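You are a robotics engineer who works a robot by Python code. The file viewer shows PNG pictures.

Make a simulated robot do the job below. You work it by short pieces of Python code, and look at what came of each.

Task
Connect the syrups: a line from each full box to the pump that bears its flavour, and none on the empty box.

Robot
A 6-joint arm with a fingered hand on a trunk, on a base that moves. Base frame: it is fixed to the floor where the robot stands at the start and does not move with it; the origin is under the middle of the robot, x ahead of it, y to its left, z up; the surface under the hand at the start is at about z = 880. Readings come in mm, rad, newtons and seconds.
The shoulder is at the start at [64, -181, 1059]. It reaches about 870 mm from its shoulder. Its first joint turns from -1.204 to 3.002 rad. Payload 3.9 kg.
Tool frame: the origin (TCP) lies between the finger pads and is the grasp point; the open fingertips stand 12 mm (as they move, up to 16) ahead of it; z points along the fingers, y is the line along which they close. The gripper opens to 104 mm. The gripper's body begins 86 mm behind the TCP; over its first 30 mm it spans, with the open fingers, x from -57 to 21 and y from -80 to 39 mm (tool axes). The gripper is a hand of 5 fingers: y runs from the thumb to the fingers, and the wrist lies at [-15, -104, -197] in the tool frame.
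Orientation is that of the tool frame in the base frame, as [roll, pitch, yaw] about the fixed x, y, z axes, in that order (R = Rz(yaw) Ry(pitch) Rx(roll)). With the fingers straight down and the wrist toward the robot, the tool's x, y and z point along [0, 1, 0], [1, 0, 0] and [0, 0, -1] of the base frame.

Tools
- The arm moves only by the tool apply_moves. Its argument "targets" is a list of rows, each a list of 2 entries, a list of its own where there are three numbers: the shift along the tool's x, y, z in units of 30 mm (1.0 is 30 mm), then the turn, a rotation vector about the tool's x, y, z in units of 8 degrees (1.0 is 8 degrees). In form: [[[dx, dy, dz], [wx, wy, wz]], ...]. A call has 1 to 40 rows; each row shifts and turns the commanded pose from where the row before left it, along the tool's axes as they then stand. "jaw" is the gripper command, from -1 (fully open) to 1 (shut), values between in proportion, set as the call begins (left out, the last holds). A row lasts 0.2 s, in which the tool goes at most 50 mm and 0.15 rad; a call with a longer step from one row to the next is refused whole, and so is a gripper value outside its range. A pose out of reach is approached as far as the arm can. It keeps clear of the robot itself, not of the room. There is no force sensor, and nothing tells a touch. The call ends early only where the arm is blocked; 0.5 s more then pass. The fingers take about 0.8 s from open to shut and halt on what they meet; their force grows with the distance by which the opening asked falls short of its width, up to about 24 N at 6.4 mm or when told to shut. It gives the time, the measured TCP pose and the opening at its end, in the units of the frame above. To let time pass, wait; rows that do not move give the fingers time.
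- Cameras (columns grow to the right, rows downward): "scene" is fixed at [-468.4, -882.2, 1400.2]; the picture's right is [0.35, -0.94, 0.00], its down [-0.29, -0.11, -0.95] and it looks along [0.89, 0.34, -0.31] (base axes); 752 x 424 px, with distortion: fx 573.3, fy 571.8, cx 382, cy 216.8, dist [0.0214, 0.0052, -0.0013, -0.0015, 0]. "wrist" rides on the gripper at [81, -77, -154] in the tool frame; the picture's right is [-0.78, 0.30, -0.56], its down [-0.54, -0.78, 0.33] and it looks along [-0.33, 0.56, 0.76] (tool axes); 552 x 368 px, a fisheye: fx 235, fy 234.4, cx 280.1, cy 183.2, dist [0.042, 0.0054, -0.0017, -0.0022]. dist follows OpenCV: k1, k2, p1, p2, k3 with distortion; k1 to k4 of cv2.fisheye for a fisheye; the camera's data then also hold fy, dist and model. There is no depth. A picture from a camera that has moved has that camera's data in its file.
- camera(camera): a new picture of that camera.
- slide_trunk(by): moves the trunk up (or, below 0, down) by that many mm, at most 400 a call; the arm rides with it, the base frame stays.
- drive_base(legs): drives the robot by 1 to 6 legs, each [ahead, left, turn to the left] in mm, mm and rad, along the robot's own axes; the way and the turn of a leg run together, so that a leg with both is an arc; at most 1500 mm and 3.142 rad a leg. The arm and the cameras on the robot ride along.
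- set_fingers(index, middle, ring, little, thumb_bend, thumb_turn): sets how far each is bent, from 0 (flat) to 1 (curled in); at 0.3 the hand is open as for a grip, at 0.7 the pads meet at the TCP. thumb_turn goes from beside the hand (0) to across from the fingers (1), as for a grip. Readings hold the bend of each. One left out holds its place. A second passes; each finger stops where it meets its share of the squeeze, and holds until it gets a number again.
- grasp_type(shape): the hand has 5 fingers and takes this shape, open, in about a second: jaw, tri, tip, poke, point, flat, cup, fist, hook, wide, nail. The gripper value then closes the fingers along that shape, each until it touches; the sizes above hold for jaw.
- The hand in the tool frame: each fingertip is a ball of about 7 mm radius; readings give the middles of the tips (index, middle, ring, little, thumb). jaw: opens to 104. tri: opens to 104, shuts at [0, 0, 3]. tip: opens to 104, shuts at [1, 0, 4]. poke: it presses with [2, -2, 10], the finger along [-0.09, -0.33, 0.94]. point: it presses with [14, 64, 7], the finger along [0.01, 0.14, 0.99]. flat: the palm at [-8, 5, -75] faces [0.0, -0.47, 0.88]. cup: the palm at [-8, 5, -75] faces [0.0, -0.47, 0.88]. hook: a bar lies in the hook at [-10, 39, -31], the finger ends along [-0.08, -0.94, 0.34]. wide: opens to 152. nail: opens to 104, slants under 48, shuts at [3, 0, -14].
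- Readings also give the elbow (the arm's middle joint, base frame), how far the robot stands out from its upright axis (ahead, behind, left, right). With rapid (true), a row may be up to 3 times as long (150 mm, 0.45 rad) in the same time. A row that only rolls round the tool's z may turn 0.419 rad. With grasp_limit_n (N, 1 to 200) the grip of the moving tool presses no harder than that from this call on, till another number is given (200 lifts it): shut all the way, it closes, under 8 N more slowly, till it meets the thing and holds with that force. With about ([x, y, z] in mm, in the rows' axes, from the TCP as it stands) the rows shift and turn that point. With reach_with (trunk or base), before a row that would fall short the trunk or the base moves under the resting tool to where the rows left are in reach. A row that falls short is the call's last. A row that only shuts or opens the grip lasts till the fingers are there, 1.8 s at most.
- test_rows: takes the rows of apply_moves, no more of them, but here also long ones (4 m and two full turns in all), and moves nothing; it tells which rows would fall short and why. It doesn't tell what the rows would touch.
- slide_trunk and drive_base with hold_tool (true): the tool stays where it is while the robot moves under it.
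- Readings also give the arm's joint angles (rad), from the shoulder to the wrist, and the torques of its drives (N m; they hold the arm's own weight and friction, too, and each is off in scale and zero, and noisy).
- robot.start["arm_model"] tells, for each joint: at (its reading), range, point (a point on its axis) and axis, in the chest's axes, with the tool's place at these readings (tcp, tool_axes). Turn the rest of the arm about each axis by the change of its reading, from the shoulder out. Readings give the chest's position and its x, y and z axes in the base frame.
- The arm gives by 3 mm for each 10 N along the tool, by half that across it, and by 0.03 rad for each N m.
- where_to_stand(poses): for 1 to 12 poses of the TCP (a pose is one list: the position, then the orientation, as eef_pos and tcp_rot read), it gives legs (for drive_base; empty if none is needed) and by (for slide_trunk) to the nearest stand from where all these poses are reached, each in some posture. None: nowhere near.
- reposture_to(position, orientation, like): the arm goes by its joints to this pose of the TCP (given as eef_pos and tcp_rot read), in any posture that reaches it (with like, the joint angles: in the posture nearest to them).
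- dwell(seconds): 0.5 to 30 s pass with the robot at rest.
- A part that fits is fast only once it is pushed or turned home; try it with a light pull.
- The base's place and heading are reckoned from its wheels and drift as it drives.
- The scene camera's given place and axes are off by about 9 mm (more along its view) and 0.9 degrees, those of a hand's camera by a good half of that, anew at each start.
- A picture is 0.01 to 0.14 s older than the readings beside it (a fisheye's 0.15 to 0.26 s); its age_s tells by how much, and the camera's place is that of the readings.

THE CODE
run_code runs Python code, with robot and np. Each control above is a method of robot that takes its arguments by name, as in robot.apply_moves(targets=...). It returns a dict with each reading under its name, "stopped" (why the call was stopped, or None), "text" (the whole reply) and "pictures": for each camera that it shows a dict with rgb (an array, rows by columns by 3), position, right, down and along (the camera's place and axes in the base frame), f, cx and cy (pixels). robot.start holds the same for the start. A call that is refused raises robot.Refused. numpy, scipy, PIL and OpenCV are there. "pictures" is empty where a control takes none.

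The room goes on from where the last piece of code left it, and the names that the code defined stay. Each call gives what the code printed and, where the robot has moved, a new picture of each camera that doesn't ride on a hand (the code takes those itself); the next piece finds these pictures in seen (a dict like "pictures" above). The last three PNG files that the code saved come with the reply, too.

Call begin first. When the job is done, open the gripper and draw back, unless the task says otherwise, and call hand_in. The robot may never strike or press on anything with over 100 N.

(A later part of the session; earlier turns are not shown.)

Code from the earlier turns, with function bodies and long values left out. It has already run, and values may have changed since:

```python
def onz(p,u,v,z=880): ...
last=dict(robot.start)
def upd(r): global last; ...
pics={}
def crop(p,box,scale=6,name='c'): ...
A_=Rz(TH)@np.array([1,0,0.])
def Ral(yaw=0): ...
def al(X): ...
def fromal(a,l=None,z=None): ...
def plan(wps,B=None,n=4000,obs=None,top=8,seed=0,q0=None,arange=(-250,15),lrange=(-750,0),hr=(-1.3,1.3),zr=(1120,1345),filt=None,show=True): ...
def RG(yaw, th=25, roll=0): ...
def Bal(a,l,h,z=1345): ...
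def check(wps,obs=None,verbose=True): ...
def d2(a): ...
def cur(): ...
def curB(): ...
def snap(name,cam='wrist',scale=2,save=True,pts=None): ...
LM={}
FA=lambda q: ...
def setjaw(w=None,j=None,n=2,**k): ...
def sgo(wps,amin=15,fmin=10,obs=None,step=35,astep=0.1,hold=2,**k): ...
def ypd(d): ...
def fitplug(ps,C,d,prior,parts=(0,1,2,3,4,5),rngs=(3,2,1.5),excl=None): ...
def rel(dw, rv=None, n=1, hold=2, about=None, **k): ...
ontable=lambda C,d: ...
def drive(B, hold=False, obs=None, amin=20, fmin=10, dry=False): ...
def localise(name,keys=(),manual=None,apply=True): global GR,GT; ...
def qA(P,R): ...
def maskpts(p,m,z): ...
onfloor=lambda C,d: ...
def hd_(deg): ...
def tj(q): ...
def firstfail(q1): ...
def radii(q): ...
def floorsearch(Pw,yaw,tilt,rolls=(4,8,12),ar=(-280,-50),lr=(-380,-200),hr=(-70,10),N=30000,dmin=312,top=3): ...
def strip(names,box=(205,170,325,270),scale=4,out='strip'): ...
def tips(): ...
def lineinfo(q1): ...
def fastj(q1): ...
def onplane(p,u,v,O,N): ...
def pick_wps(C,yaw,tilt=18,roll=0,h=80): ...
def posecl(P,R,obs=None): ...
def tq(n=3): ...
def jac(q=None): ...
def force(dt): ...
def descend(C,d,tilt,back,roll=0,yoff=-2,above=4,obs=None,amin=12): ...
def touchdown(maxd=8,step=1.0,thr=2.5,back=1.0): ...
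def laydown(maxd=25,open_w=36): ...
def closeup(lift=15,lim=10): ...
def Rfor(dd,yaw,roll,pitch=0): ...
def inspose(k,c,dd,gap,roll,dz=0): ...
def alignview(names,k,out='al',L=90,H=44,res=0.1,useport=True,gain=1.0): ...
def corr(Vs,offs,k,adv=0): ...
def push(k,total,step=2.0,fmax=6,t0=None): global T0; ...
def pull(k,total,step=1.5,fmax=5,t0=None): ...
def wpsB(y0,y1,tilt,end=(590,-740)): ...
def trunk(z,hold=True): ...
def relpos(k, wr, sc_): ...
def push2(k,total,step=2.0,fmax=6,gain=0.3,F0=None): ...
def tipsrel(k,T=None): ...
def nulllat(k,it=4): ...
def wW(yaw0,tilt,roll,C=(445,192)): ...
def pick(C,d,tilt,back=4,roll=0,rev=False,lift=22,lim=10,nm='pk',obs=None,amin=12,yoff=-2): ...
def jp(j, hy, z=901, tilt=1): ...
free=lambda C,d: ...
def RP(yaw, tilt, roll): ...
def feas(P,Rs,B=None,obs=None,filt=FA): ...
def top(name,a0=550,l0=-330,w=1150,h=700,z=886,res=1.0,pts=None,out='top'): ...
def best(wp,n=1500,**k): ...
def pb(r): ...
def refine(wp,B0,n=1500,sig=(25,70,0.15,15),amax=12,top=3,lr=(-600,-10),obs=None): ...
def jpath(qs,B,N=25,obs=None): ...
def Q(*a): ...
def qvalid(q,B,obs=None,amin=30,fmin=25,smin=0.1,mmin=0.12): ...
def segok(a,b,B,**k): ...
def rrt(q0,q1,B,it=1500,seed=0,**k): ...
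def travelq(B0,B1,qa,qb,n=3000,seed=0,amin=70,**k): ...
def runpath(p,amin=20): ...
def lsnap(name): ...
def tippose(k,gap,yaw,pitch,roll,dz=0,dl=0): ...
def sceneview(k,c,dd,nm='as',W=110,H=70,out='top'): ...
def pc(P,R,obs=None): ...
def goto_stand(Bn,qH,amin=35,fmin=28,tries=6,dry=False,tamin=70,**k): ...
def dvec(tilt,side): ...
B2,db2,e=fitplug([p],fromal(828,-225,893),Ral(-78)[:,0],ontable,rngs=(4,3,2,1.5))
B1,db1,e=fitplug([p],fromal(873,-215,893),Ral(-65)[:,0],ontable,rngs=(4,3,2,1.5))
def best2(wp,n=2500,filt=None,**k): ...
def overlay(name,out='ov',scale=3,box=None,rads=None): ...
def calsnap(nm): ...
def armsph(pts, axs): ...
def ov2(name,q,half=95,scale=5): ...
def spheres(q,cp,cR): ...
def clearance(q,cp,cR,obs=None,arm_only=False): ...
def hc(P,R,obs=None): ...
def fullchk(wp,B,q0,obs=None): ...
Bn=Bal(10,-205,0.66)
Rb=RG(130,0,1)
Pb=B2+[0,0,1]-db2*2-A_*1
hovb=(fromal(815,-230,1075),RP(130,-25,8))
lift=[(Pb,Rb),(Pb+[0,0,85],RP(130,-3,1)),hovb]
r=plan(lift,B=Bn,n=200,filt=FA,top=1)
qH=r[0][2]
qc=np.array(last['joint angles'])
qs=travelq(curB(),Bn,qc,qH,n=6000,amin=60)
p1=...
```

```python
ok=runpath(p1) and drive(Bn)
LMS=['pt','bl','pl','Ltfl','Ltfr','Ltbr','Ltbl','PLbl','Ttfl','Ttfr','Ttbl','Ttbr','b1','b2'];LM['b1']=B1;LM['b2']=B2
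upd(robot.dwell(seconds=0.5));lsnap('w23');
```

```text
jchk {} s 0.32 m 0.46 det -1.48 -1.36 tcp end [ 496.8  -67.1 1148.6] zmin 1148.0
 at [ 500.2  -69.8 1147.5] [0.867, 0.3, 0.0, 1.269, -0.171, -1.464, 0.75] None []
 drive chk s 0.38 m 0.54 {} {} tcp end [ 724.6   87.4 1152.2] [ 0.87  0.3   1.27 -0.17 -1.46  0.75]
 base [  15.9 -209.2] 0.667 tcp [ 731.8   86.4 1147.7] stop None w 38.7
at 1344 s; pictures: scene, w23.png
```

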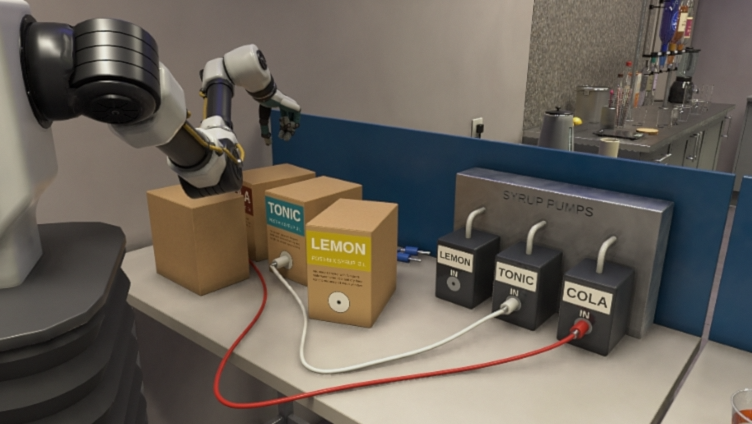

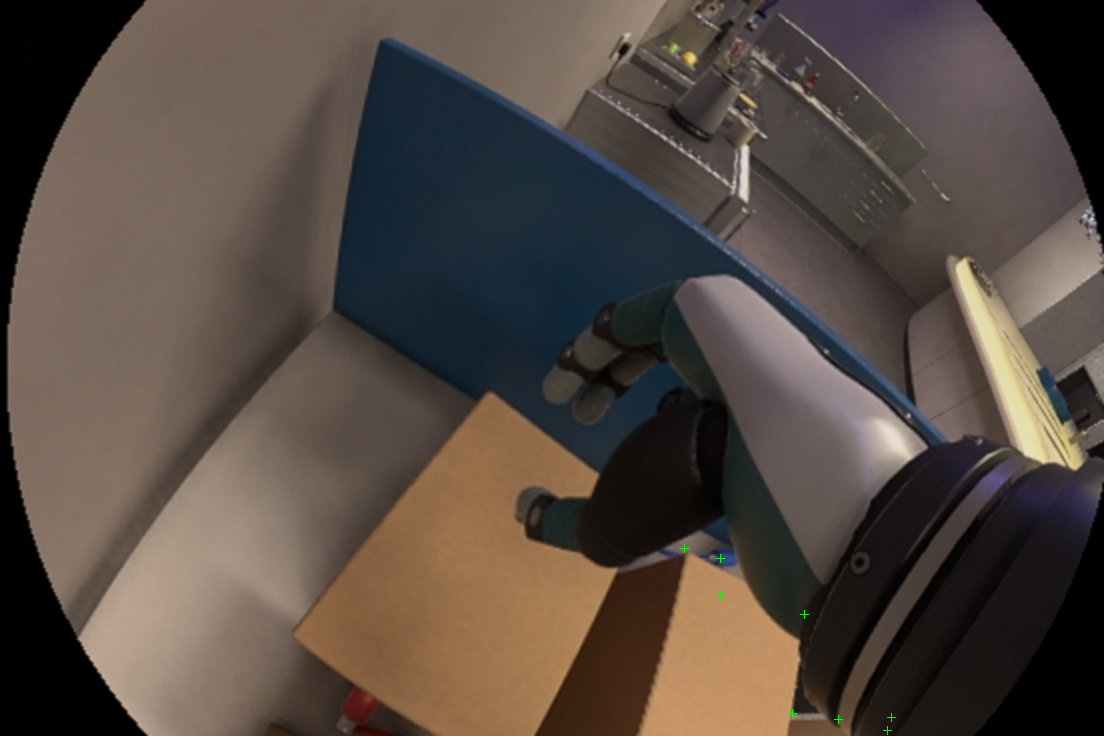

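```python
localise('w23',manual={'Ttbl':(687,553),'b1':(723,558)})
ok=sgo([(fromal(780,-170,1150),RP(115,-18,10))],step=25,astep=0.07,amin=30,fmin=35)
upd(robot.dwell(seconds=0.5));lsnap('w24');
```

```text
localise base shift [ 0.3  9.9 -0. ] yaw -0.51 tcp shift [ 2.9  3.5 -0. ] res px [[0.3, -0.2], [-0.7, 0.4]]
 chk ok True s 0.23 m 0.25 arm {'part': 59, 'lemon': 46} fing {} [ 0.66  0.84  1.42  0.3  -1.76  0.17]
 at [ 781.  -169.6 1149.8] err [ 1.   0.4 -0.2] rot err deg [-0.1  0.1  0.1] w 38.7
at 1348 s; pictures: scene, w24.png
```

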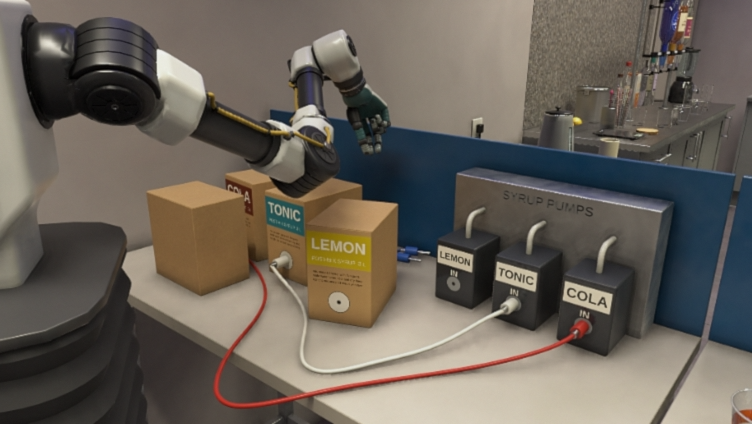

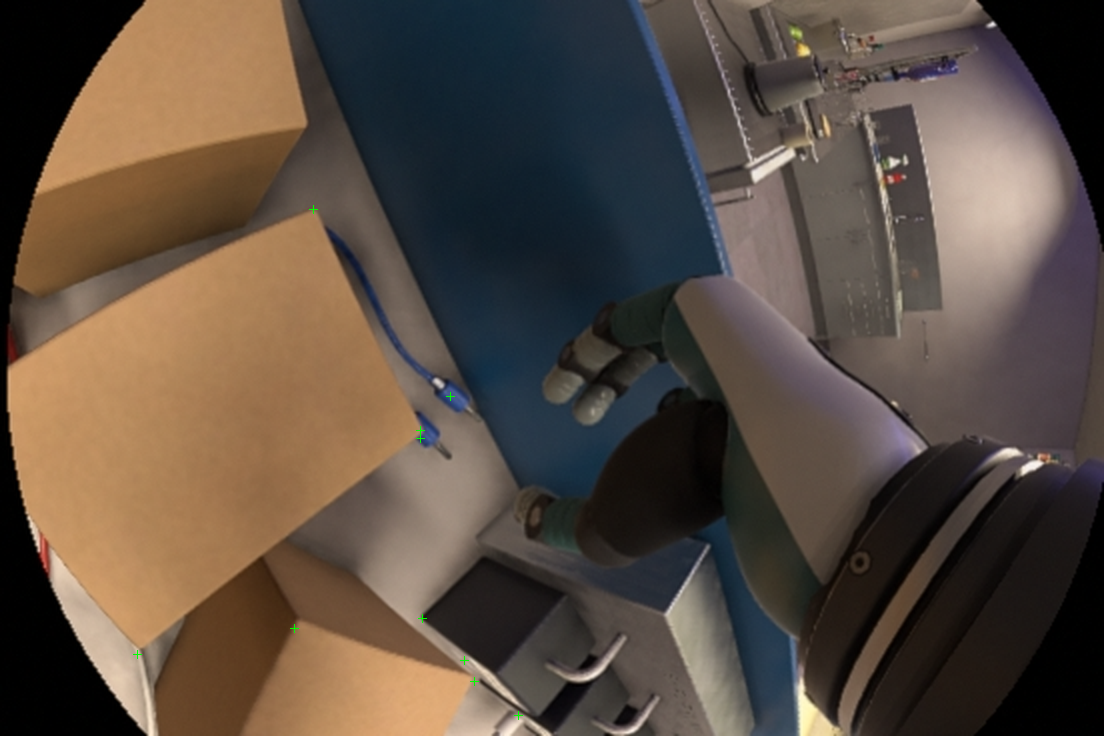

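```python
localise('w24',manual={'Ttbl':(315,210),'Ttbr':(425,430),'Ttfr':(141,650),'Ltbl':(299,619),'Ltbr':(474,675),'PLbl':(424,615),'b1':(452,396)})
print(al([*curB()[:2],0]),curB()[2])
p=pics['w24']
for uv in [(310,25),(360,160),(420,290),(470,395),(520,488)]: print(uv,al(onz(p,*d2(uv),882.5)))
r=plan(lift,B=curB(),n=200,filt=FA,top=1);fullchk(lift,curB(),r[0][1])
ok=sgo([(fromal(812,-226,1100),RP(128,-25,10)),hovb,(Pb+[0,0,120],RP(130,-12,3))],step=15,astep=0.05,amin=12,fmin=20)
upd(robot.dwell(seconds=0.5));lsnap('w25');
```

```text
localise base shift [-3.3  1.2  1.4] yaw -0.13 tcp shift [-3.3 -0.6  1.4] res px [[0.9, -1.6], [-1.0, 1.8], [0.6, -1.1], [-0.5, 1.7], [1.0, 0.2], [0.1, 0.0], [-0.5, -1.5]]
[  12.9 -198.1    0. ] 0.6541553847290372
(310, 25) [898.6 177.1 882.5]
(360, 160) [894.5  25.3 882.5]
(420, 290) [ 896.6 -112.8  882.5]
(470, 395) [ 895.8 -231.9  882.5]
(520, 488) [ 897.9 -359.6  882.5]
a,l [  12.9 -198.1] h 0.65 z 1350 | sc 0.49 s 0.06 m 0.52 cl 19 [ 0.59  0.85  0.55  1.01 -0.84 -0.57] [ 0.3   1.03  1.39  0.54 -1.3   0.03]
   full {'part': (15, 26), 'tonic': (26, 32), 'lemon': (19, 11)}
 chk ok True s 0.17 m 0.25 arm {'part': 22, 'lemon': 59} fing {'part': 26} [ 0.24  1.05  1.26  0.8  -1.05 -0.  ]
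 at [ 826.4 -223.1 1014.7] err [-0.3  0.1  1.2] rot err deg [-0.1 -0.1 -0.1] w 38.7
at 1352 s; pictures: scene, w25.png
```

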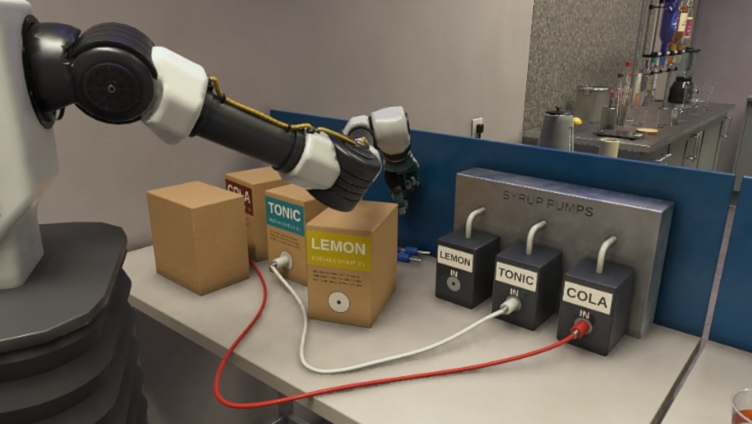

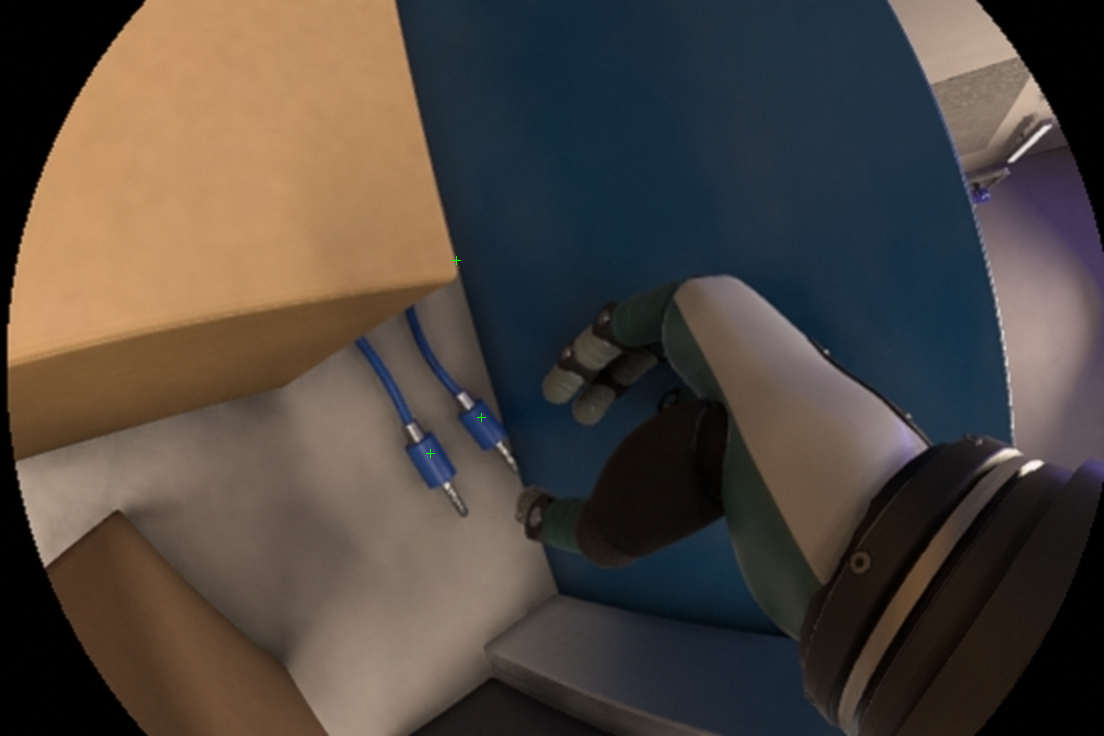

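```python
localise('w25',manual={'Ttbr':(457,277),'b1':(483,424),'b2':(431,460)})
B2n,db2n,e=fitplug(['w25'],B2,db2,ontable,rngs=(4,3,2,1.5));print(al(B2n),ypd(db2n),e)
Rb=RG(128,0,1);Pb=B2n+db2n*1.5;Pb[2]=893.5
check([(Pb+[0,0,85],RP(128,-3,1)),(Pb,Rb)])
ok=sgo([(Pb+[0,0,85],RP(128,-3,1))],step=12,astep=0.05,amin=10,fmin=10)
T0=tq(3)
for z in (65,48,34):
    ok=ok and sgo([(Pb+[0,0,z],Rb)],step=8,astep=0.05,amin=8,fmin=5);F=force(tq(2)-T0);print('F',al(F));T0=tq(2)
    if np.linalg.norm(F)>4:break
upd(robot.dwell(seconds=0.5));lsnap('w26');snap('s26','scene',save=False);crop(pics['s26'],(250,110,470,300),5,'c1')
```

```text
localise base shift [ 1.1 -0.9 -0.1] yaw 0.37 tcp shift [ 1.2  4.4 -0.1] res px [[0.3, 0.1], [-0.8, -0.2], [-0.1, 0.0]]
[ 827.8 -224.5  892.5] (-75.2, -0.0) 0.22
 chk ok True s 0.12 m 0.71 arm {'table': 47, 'part': 15, 'tonic': 24, 'lemon': 7, 'plate': 50} fing {'table': -2, 'part': 18, 'apron': 31} [ 0.44  0.88  0.75  1.   -0.83 -0.38]
 chk ok True s 0.17 m 0.95 arm {'part': 16, 'tonic': 50, 'lemon': 50} fing {'part': 20} [ 0.23  1.05  1.13  0.98 -0.94 -0.07]
 at [ 828.5 -225.5  976.5] err [ 0.4  0.5 -2. ] rot err deg [ 0.2 -0.   0. ] w 38.7
 chk ok True s 0.16 m 1.00 arm {'part': 15, 'tonic': 45, 'lemon': 42, 'plate': 54} fing {'part': 18} [ 0.29  1.02  1.03  1.04 -0.93 -0.16]
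 at [ 827.8 -226.4  960.2] err [-0.3 -0.4  1.7] rot err deg [ 0.2 -0.   0.2] w 38.7
F [-0.  -0.6  0.6]
 chk ok True s 0.16 m 0.93 arm {'part': 14, 'tonic': 32, 'lemon': 30, 'plate': 51} fing {'part': 18} [ 0.32  0.97  0.97  1.02 -0.91 -0.21]
 at [ 827.  -226.   940.4] err [-1.1 -0.  -1.1] rot err deg [ 0.  -0.2 -0.2] w 38.7
F [-0.3 -0.3  0.9]
 chk ok True s 0.15 m 0.87 arm {'part': 14, 'tonic': 27, 'lemon': 23, 'plate': 50} fing {'table': 31, 'part': 18} [ 0.36  0.94  0.91  1.   -0.89 -0.25]
 at [ 829.9 -226.   927.2] err [ 1.8  0.  -0.3] rot err deg [-0.1  0.   0.3] w 38.7
F [ 0.3 -0.3 -0.2]
at 1362 s; pictures: scene, w26.png, c1.png
```

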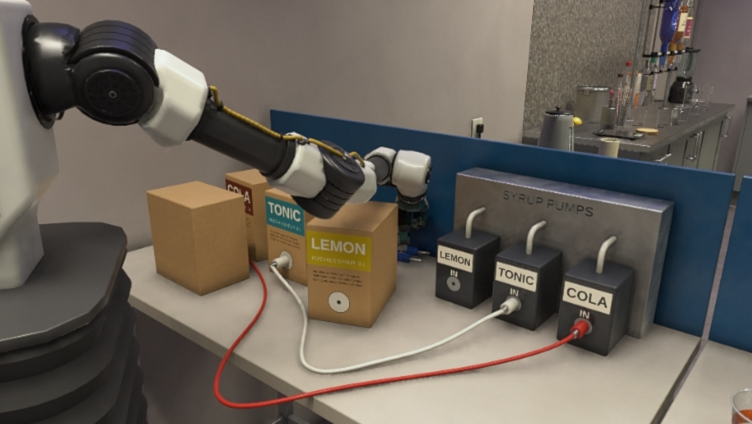

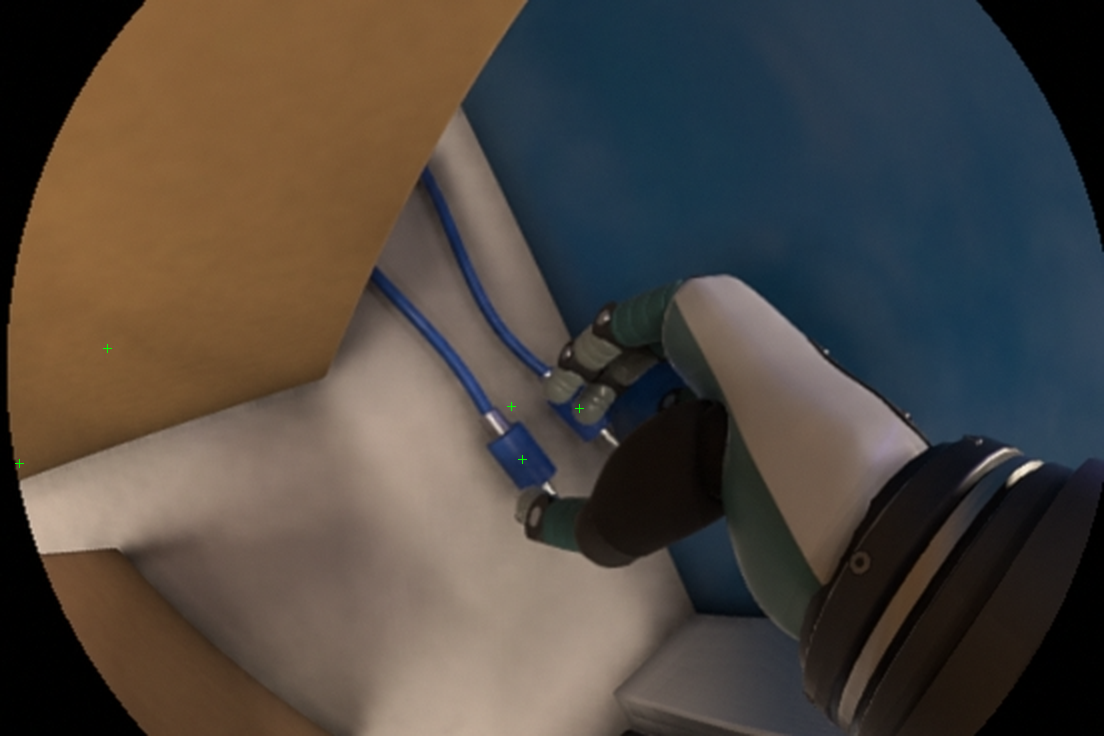

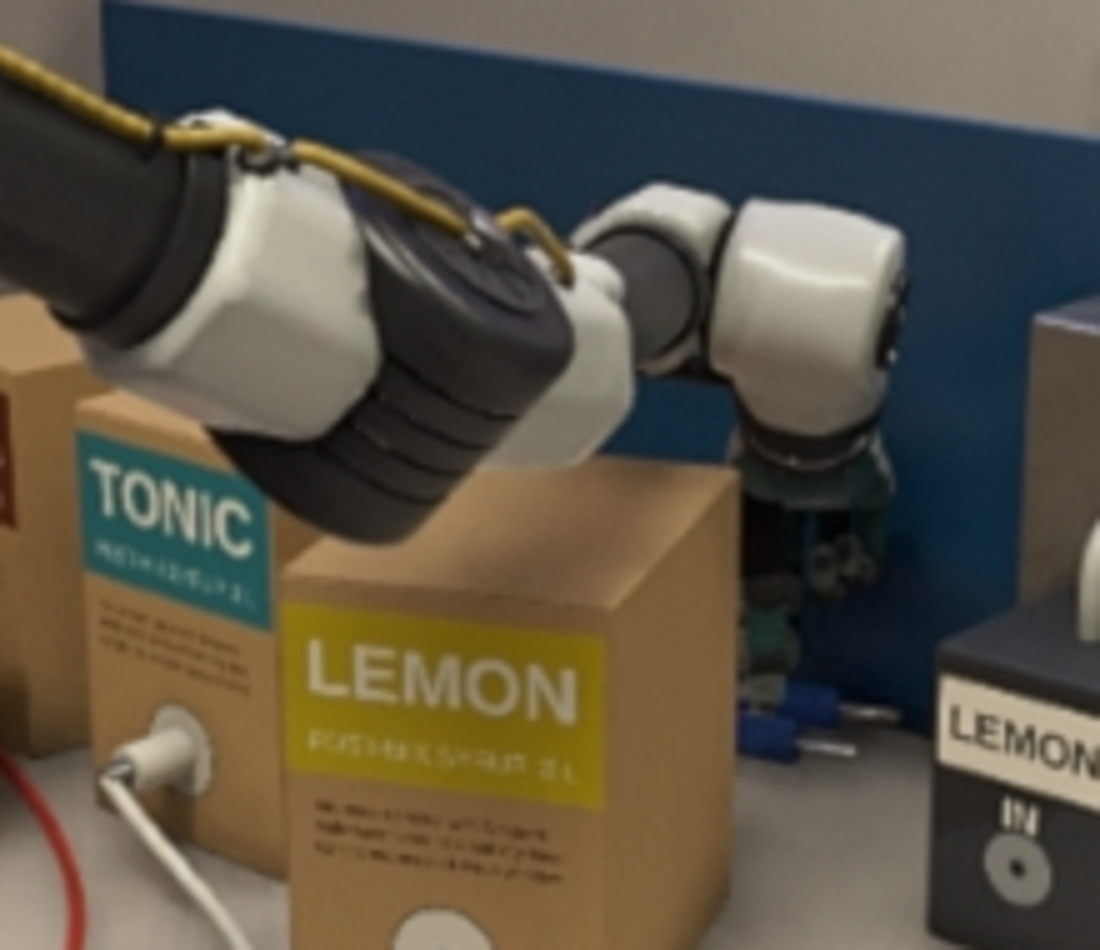

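```python
print(last['trunk travel left (down, up)'],curB()[3],al([*curB()[:2],0]),curB()[2])
B2n,db2n,e=fitplug(['w26'],B2n,db2n,ontable,rngs=(3,2,1.5));print(al(B2n),ypd(db2n),e)
Pb=B2n+db2n*1.5;Pb[2]=893.5
for y,t,r_ in [(128,0,1),(128,0,-2),(128,3,0),(128,3,-2),(124,3,0),(132,0,-2),(128,-3,0),(124,0,0)]:
    print(y,t,r_,end=' ');check([(Pb,RG(y,t,r_))])
```

```text
[-452.0, 5.0] 1348.3 [  14. -199.    0.] 0.6606603153353576
[ 828.  -224.3  892.4] (-75.0, 0.1) 0.17
128 0 1  chk ok True s 0.12 m 0.72 arm {'table': 47, 'part': 14, 'tonic': 25, 'lemon': 7, 'plate': 50} fing {'table': -2, 'part': 16, 'apron': 31} [ 0.44  0.88  0.75  1.   -0.84 -0.37]
128 0 -2  chk ok True s 0.14 m 0.80 arm {'table': 48, 'part': 14, 'tonic': 26, 'lemon': 3, 'plate': 50} fing {'table': -1, 'part': 16, 'apron': 32} [ 0.35  0.9   0.83  1.05 -0.77 -0.34]
128 3 0  chk ok True s 0.10 m 0.65 arm {'table': 46, 'part': 14, 'tonic': 27, 'lemon': 13, 'plate': 41} fing {'table': -2, 'part': 16, 'apron': 31} [ 0.47  0.89  0.69  1.09 -0.84 -0.45]
128 3 -2  chk ok True s 0.11 m 0.72 arm {'table': 47, 'part': 14, 'tonic': 27, 'lemon': 9, 'plate': 43} fing {'table': -1, 'part': 16, 'apron': 32} [ 0.41  0.9   0.75  1.13 -0.8  -0.42]
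124 3 0  chk ok True s 0.12 m 0.73 arm {'table': 46, 'part': 13, 'tonic': 25, 'lemon': 6, 'plate': 49} fing {'table': -2, 'part': 16, 'apron': 31} [ 0.41  0.89  0.77  1.03 -0.81 -0.29]
132 0 -2  chk ok True s 0.12 m 0.73 arm {'table': 48, 'part': 14, 'tonic': 27, 'lemon': 9, 'plate': 45} fing {'table': -1, 'part': 16, 'apron': 32} [ 0.4   0.9   0.77  1.13 -0.8  -0.49]
128 -3 0  chk ok True s 0.15 m 0.81 arm {'table': 48, 'part': 14, 'tonic': 20, 'lemon': 0, 'plate': 50} fing {'table': -2, 'part': 16, 'apron': 31} [ 0.36  0.88  0.85  0.94 -0.8  -0.29]
124 0 0  chk ok True s 0.14 m 0.80 arm {'table': 47, 'part': 14, 'tonic': 18, 'lemon': 1, 'plate': 50} fing {'table': -2, 'part': 16, 'apron': 31} [ 0.37  0.88  0.83  0.95 -0.8  -0.22]
at 1362 s; pictures: none, as the robot has not moved
```

```python
Rb=RG(130,3,1)
ok=sgo([(Pb+[0,0,22],Rb)],step=8,astep=0.05,amin=8,fmin=5);T0=tq(3)
ok=ok and sgo([(Pb+[0,0,7],Rb)],step=5,astep=0.05,amin=8,fmin=0);F=force(tq(2)-T0);print('F',al(F))
upd(robot.dwell(seconds=0.5));snap('pk0',save=False)
C1,d1,e=fitplug(['pk0'],B2n,db2n,ontable);print(al(C1),ypd(d1),e)
top('pk0',a0=835,l0=-220,w=140,h=140,res=0.2,z=892,pts=np.array([np.r_[(cur()[1]@t+cur()[0])[:2],892] for t in np.array(last['fingertips'])[[0,1,4]]]));
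snap('s26','scene',save=False);crop(pics['s26'],(250,110,470,300),5,'c1')
```

```text
chk ok True s 0.11 m 0.72 arm {'part': 14, 'tonic': 27, 'lemon': 23, 'plate': 37} fing {'table': 18, 'part': 15} [ 0.46  0.92  0.76  1.1  -0.91 -0.43]
 at [ 827.8 -226.5  914.9] err [-0.6 -0.8 -0.6] rot err deg [ 0.1  0.2 -0.4] w 38.7
 chk ok True s 0.08 m 0.58 arm {'table': 53, 'part': 13, 'tonic': 35, 'lemon': 23, 'plate': 36} fing {'table': 3, 'part': 15, 'apron': 37} [ 0.55  0.89  0.62  1.08 -0.89 -0.53]
 at [ 831.1 -225.4  902.2] err [2.7 0.4 1.7] rot err deg [0.1 0.1 0.1] w 39.2
F [ 0.1 -1.   3.2]
[ 828.3 -224.8  892.4] (-74.4, 0.1) 0.16
at 1367 s; pictures: scene, top.png, c1.png
```

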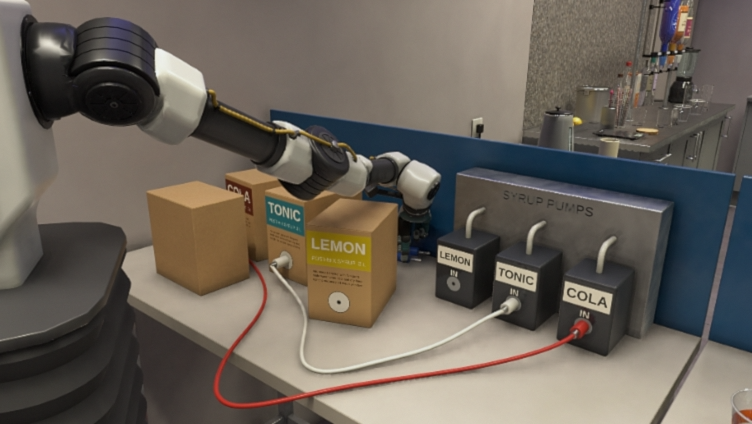

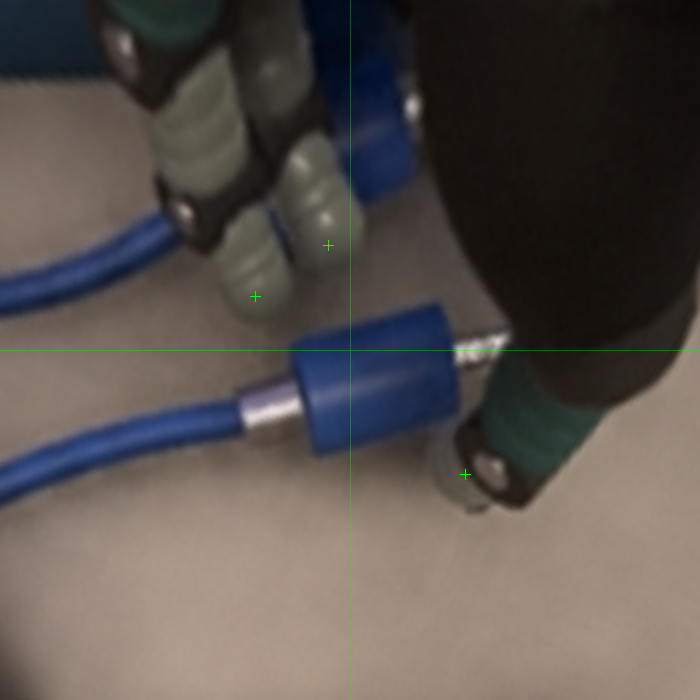

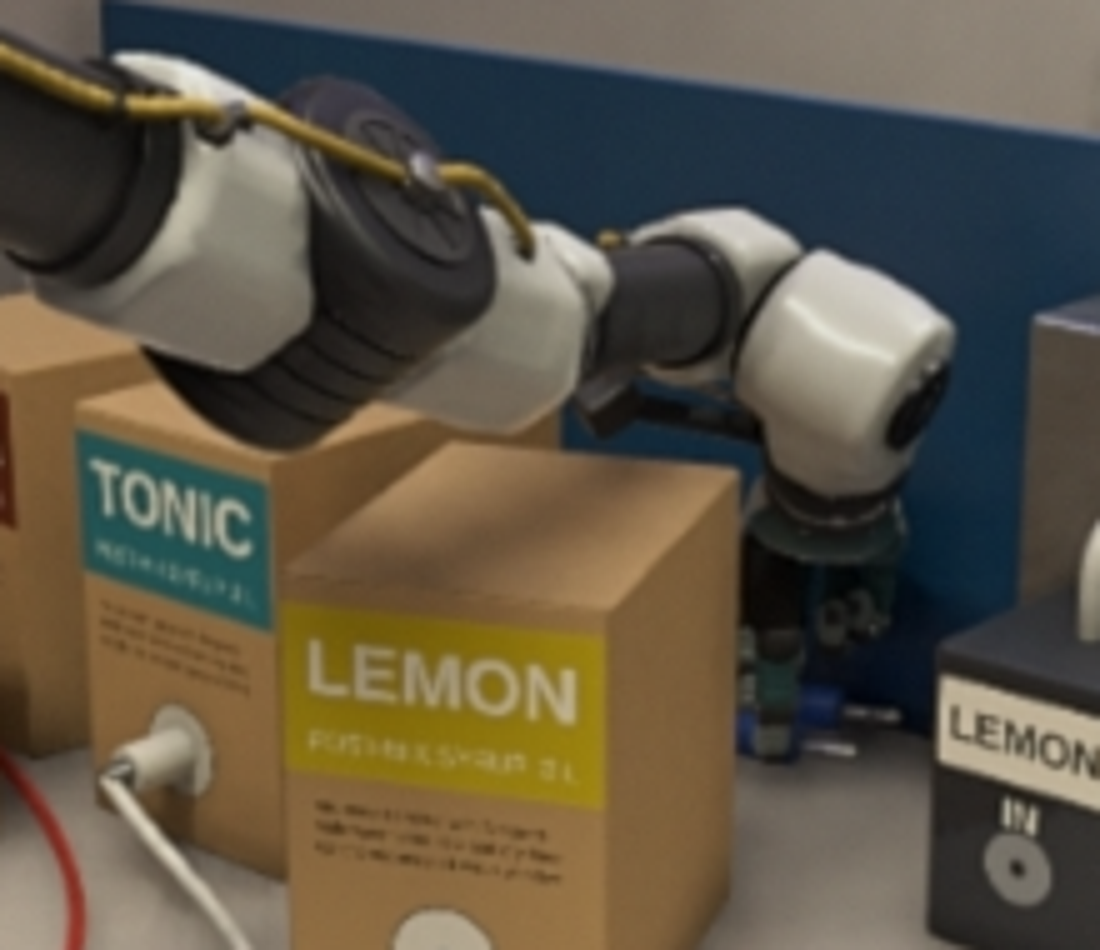

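```python
setjaw(31,n=2)
nn=Ral(15.6)[:,0];tt=Ral(105.6)[:,0]
rel(-nn*2.0-tt*2.0)
T=np.array(last['fingertips'])[[0,1,4]]@cur()[1].T+cur()[0]-C1;print(np.c_[T@nn,T@tt,T[:,2]])
touchdown(maxd=11,thr=2.3,back=0.0)
setjaw(22,n=2,grasp_limit_n=10);setjaw(j=1,n=4,grasp_limit_n=10)
snap('pk',save=False);crop(pics['pk'],(210,160,330,280),8,'c1');tips()
```

```text
jaw w 30.7 [9.1, 22.2, 4.5] [-8.6, 23.1, 4.4] [0.3, -24.3, 2.6]
[[ 15.1  15.1   4. ]
 [ 23.3  -0.6   3.1]
 [-23.4 -12.3   6.4]]
  down 1.0 F [ 0.3  0.2 -0.6] z 899.4
  down 2.0 F [ 0.1 -0.   0. ] z 899.6
  down 3.0 F [ 0.1 -0.1  0.2] z 898.0
  down 4.0 F [ 0.4  0.1 -0.3] z 896.2
  down 5.0 F [-0.1 -0.3  0.6] z 894.7
  down 6.0 F [-0.3 -0.3  1. ] z 893.9
  down 7.0 F [ 0.  -0.1  0.1] z 893.9
  down 8.0 F [ 0.1 -0.1  1.3] z 892.8
  down 9.0 F [ 0.6 -0.9  2. ] z 893.1
  down 10.0 F [-0.7 -0.1  4.4] z 893.6
 jaw w 19.5 [7.3, 14.9, 3.0] [-8.9, 13.2, 2.0] [0.1, -12.3, 0.8]
 jaw w 17.0 [7.9, 14.4, 2.6] [-9.4, 13.9, 2.7] [0.3, -12.2, 2.2]
 w 17.0 [7.9, 14.4, 2.6] [-9.4, 13.9, 2.7] [0.3, -12.2, 2.2]
at 1390 s; pictures: scene, c1.png
```

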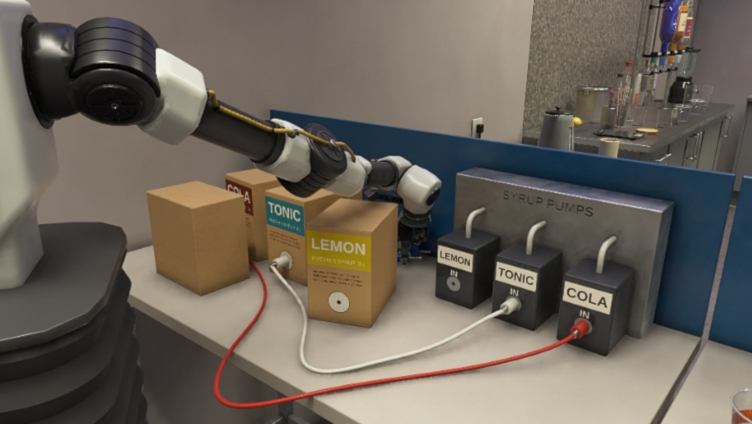

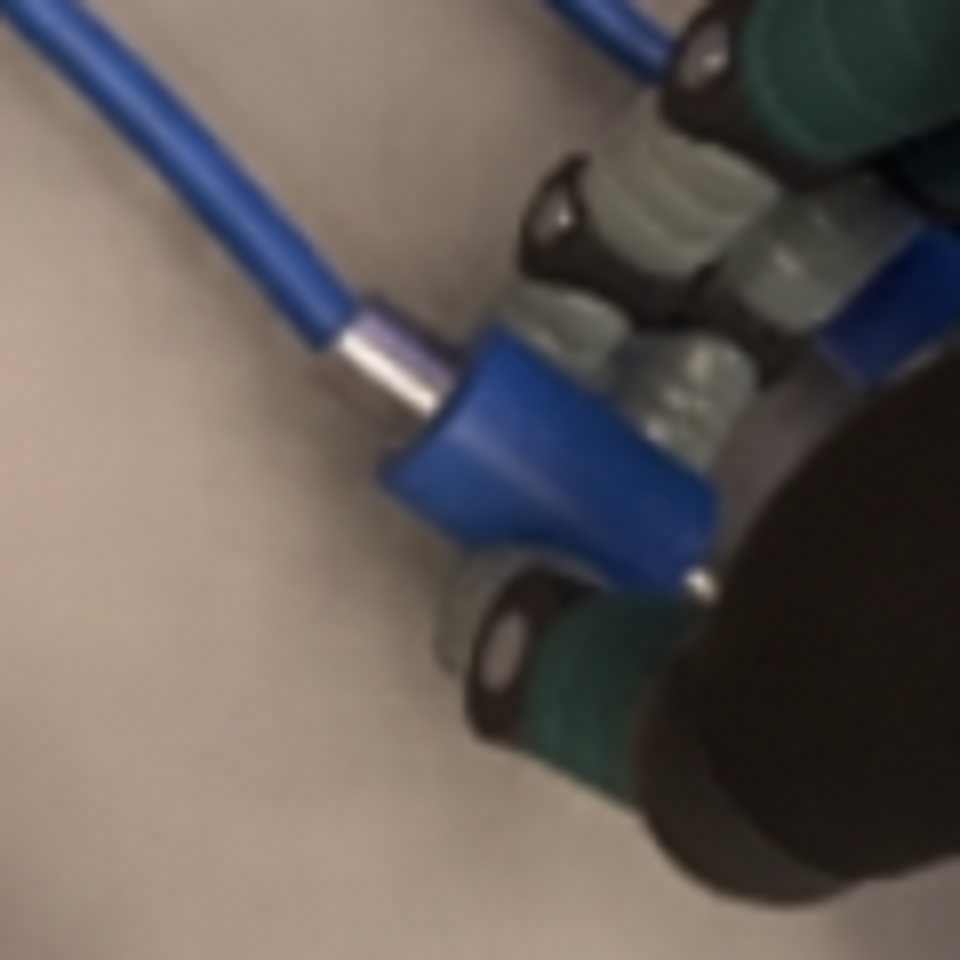

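```python
ok=sgo([(Pb+[0,0,30],Rb),(Pb+[0,0,85],RP(129,-3,1)),(Pb+[0,0,120],RP(130,-14,3))],step=10,astep=0.04,amin=8,fmin=-6)
upd(robot.dwell(seconds=0.5));snap('w27','wrist',2);tips();snap('s26','scene',save=False);crop(pics['s26'],(250,110,470,300),5,'c1')
```

```text
chk ok True s 0.03 m 0.43 arm {'table': 45, 'part': 14, 'tonic': 37, 'lemon': 24, 'plate': 33} fing {'table': -3, 'part': 12, 'apron': 30} [ 0.22  1.06  1.27  0.77 -1.05  0.01]
 at [ 827.3 -225.3 1012.8] err [-1.1  0.4 -0.7] rot err deg [-0.4 -0.   0.1] w 16.3
 w 16.3 [7.9, 14.4, 2.6] [-9.4, 13.9, 2.7] [0.3, -12.2, 2.2]
at 1395 s; pictures: scene, w27.png, c1.png
```

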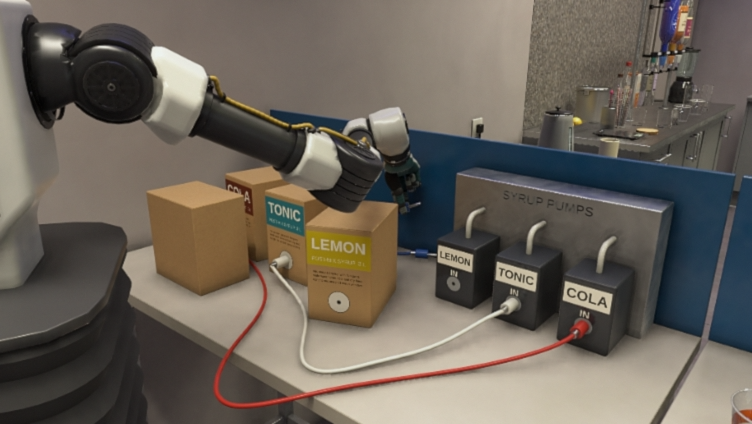

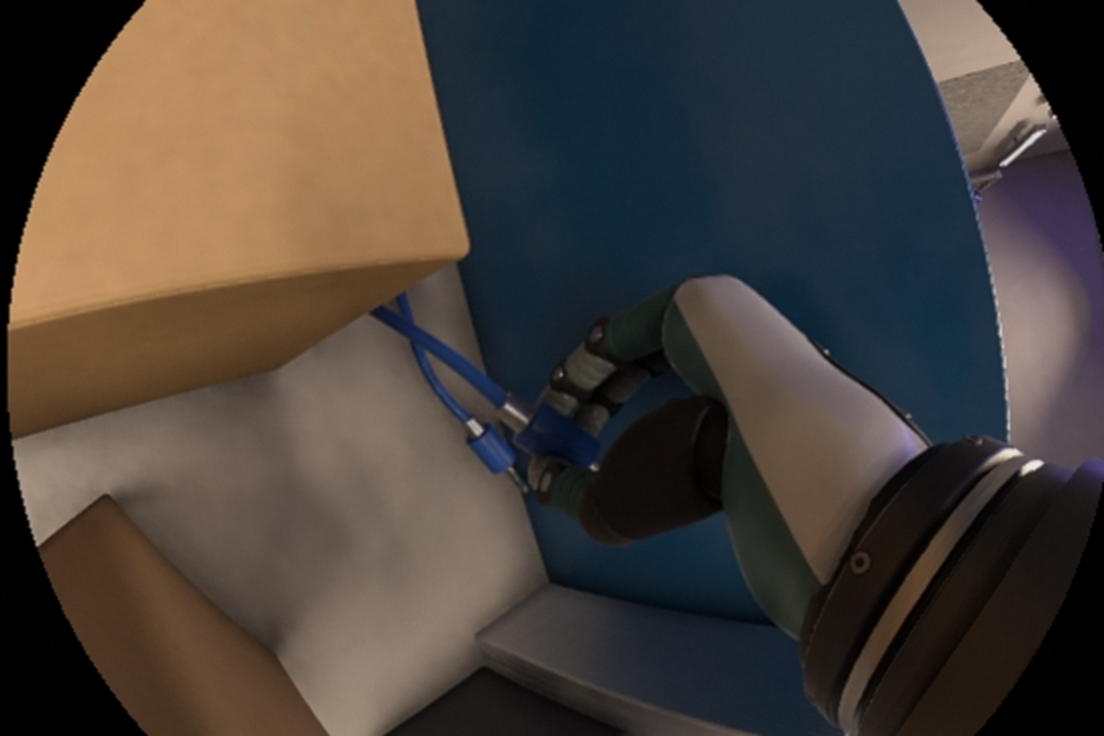

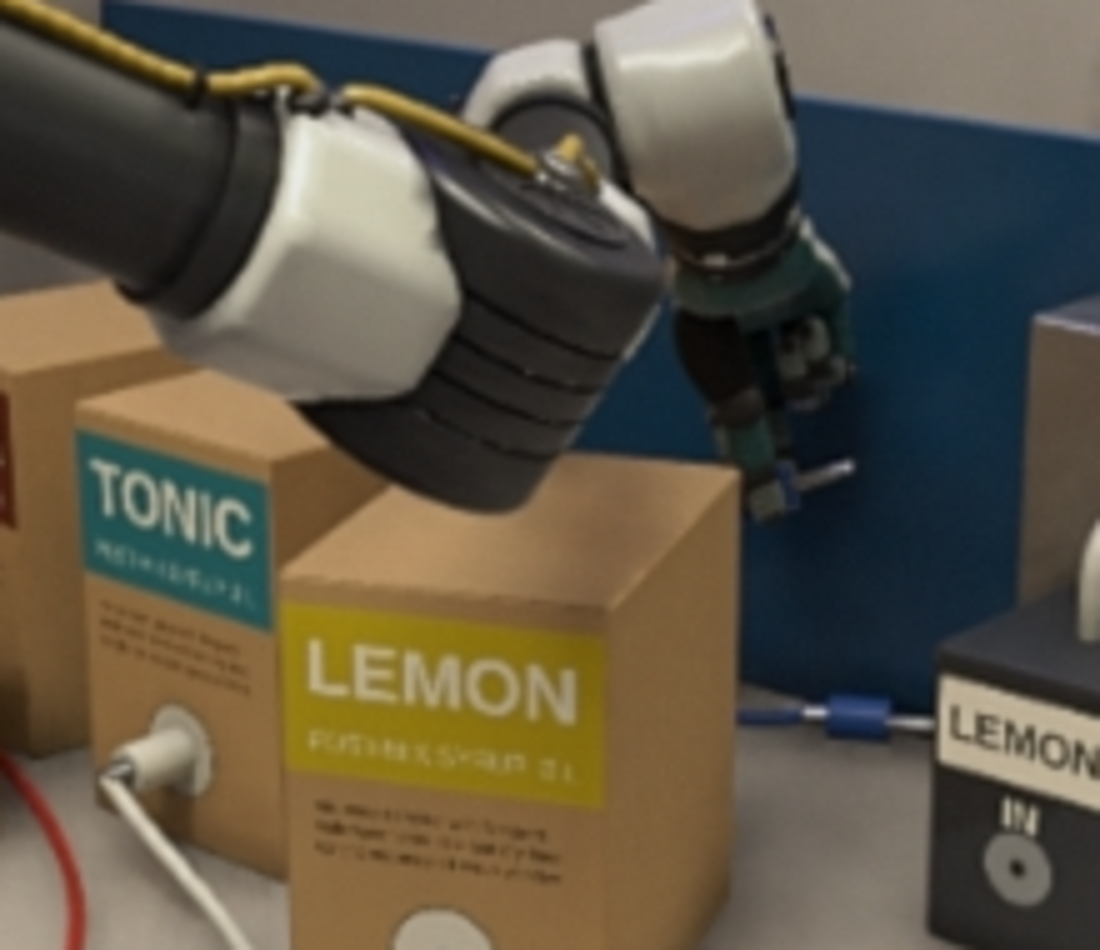

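```python
ok=sgo([hovb,(fromal(805,-235,1125),RP(128,-38,15))],step=10,astep=0.04,amin=12,fmin=10)
W=[cur(),(fromal(800,-240,1250),RP(130,-52,10)),(fromal(780,-290,1390),RP(135,-65,5)),(fromal(720,-365,1410),RP(145,-70,0)),(fromal(620,-450,1410),RP(150,-70,0))]
for i,j in ((0,2),(0,3),(0,4),(0,5),(2,5)):
    print(i,j,pb(best2(W[i:j],n=4000,filt=FA)))
snap('s27','scene',2);
```

```text
chk ok True s 0.17 m 0.40 arm {'part': 21, 'tonic': 57, 'lemon': 53} fing {'part': 26} [ 0.48  0.89  1.42  0.15 -1.6  -0.08]
 at [ 804.8 -236.5 1124.2] err [-0.2 -1.5 -0.8] rot err deg [0.1 0.2 0.2] w 16.3
0 2 sc 1.72 base [  15. -133.] h 0.24 z 1345 q [ 0.99  0.3   1.24 -0.4  -1.43 -0.66]
0 3 sc 1.70 base [  15. -133.] h 0.24 z 1345 q [ 1.07  0.43  1.51 -0.26 -1.5  -0.97]
0 4 sc 1.36 base [ -7. -20.] h 0.13 z 1222 q [ 1.39  0.85  1.5   0.46 -1.58 -1.3 ]
0 5 sc 1.04 base [ 15. -10.] h -0.10 z 1198 q [ 1.45  0.94  1.63  0.87 -1.7  -1.29]
2 5 sc 1.56 base [ -6. -10.] h -0.24 z 1311 q [ 1.03  0.82  1.7   0.86 -1.39 -1.28]
at 1399 s; pictures: scene, s27.png
```

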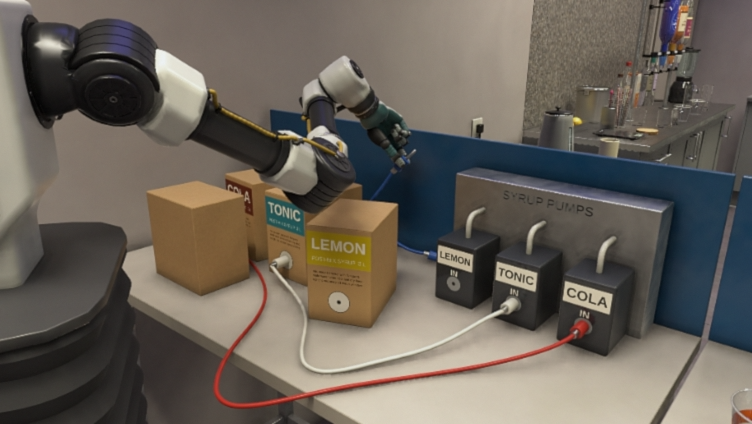

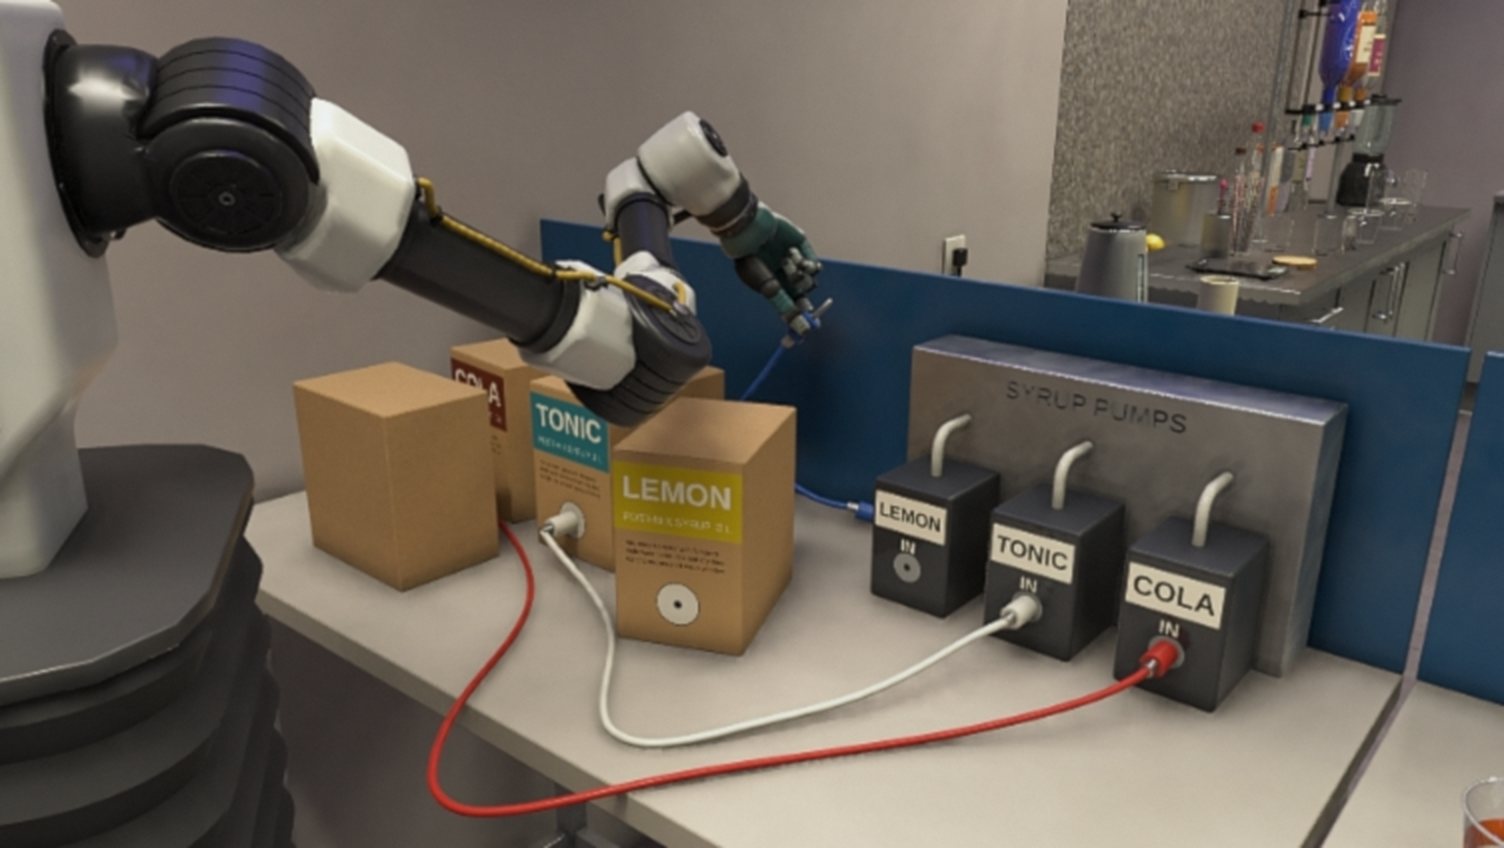

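```python
b=al([*curB()[:2],0])
ok=drive(Bal(b[0],b[1],0.42),hold=True,amin=12)
if ok: ok=drive(Bal(8,-140,0.22),hold=True,amin=12)
if ok: ok=sgo(W[1:2],step=12,astep=0.04,amin=12,fmin=10)
snap('s28','scene',1)
if ok: ok=sgo([(fromal(800,-265,1380),RP(135,-65,5))],step=12,astep=0.04,amin=12,fmin=10)
upd(robot.dwell(seconds=1));snap('s29','scene',2);snap('w29','wrist',2);tips()
```

```text
drive chk s 0.22 m 0.41 {'part': 44, 'lemon': 45} {} tcp end [ 801.  -233.8 1131.1] [ 0.87  0.43  1.11 -0.25 -1.48 -0.36]
 base [  12.4 -198.4] 0.412 tcp [ 805.3 -237.  1123.4] stop None w 15.1
 drive chk s 0.28 m 0.52 {'part': 45, 'lemon': 57} {} tcp end [ 799.7 -239.9 1129.9] [ 0.99  0.28  0.94 -0.31 -1.35 -0.45]
 base [   7.5 -139.6] 0.224 tcp [ 804.4 -237.7 1125.2] stop None w 14.5
 chk ok True s 0.28 m 0.60 arm {'part': 42} fing {} [ 1.02  0.26  1.2  -0.43 -1.4  -0.66]
 at [ 800.1 -241.  1248.8] err [ 0.1 -1.  -1.2] rot err deg [ 0.2  0.1 -0.2] w 13.7
 chk ok True s 0.36 m 0.60 arm {} fing {} [ 1.11  0.32  1.37 -0.36 -1.39 -0.96]
 at [ 795.9 -266.3 1380.6] err [-4.1 -1.3  0.6] rot err deg [-0.2 -0.2 -0.1] w 13.3
 w 13.4 [7.5, 14.3, 3.6] [-7.3, 11.5, 3.2] [0.8, -11.8, 1.6]
at 1414 s; pictures: scene, s28.png, s29.png, w29.png
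```

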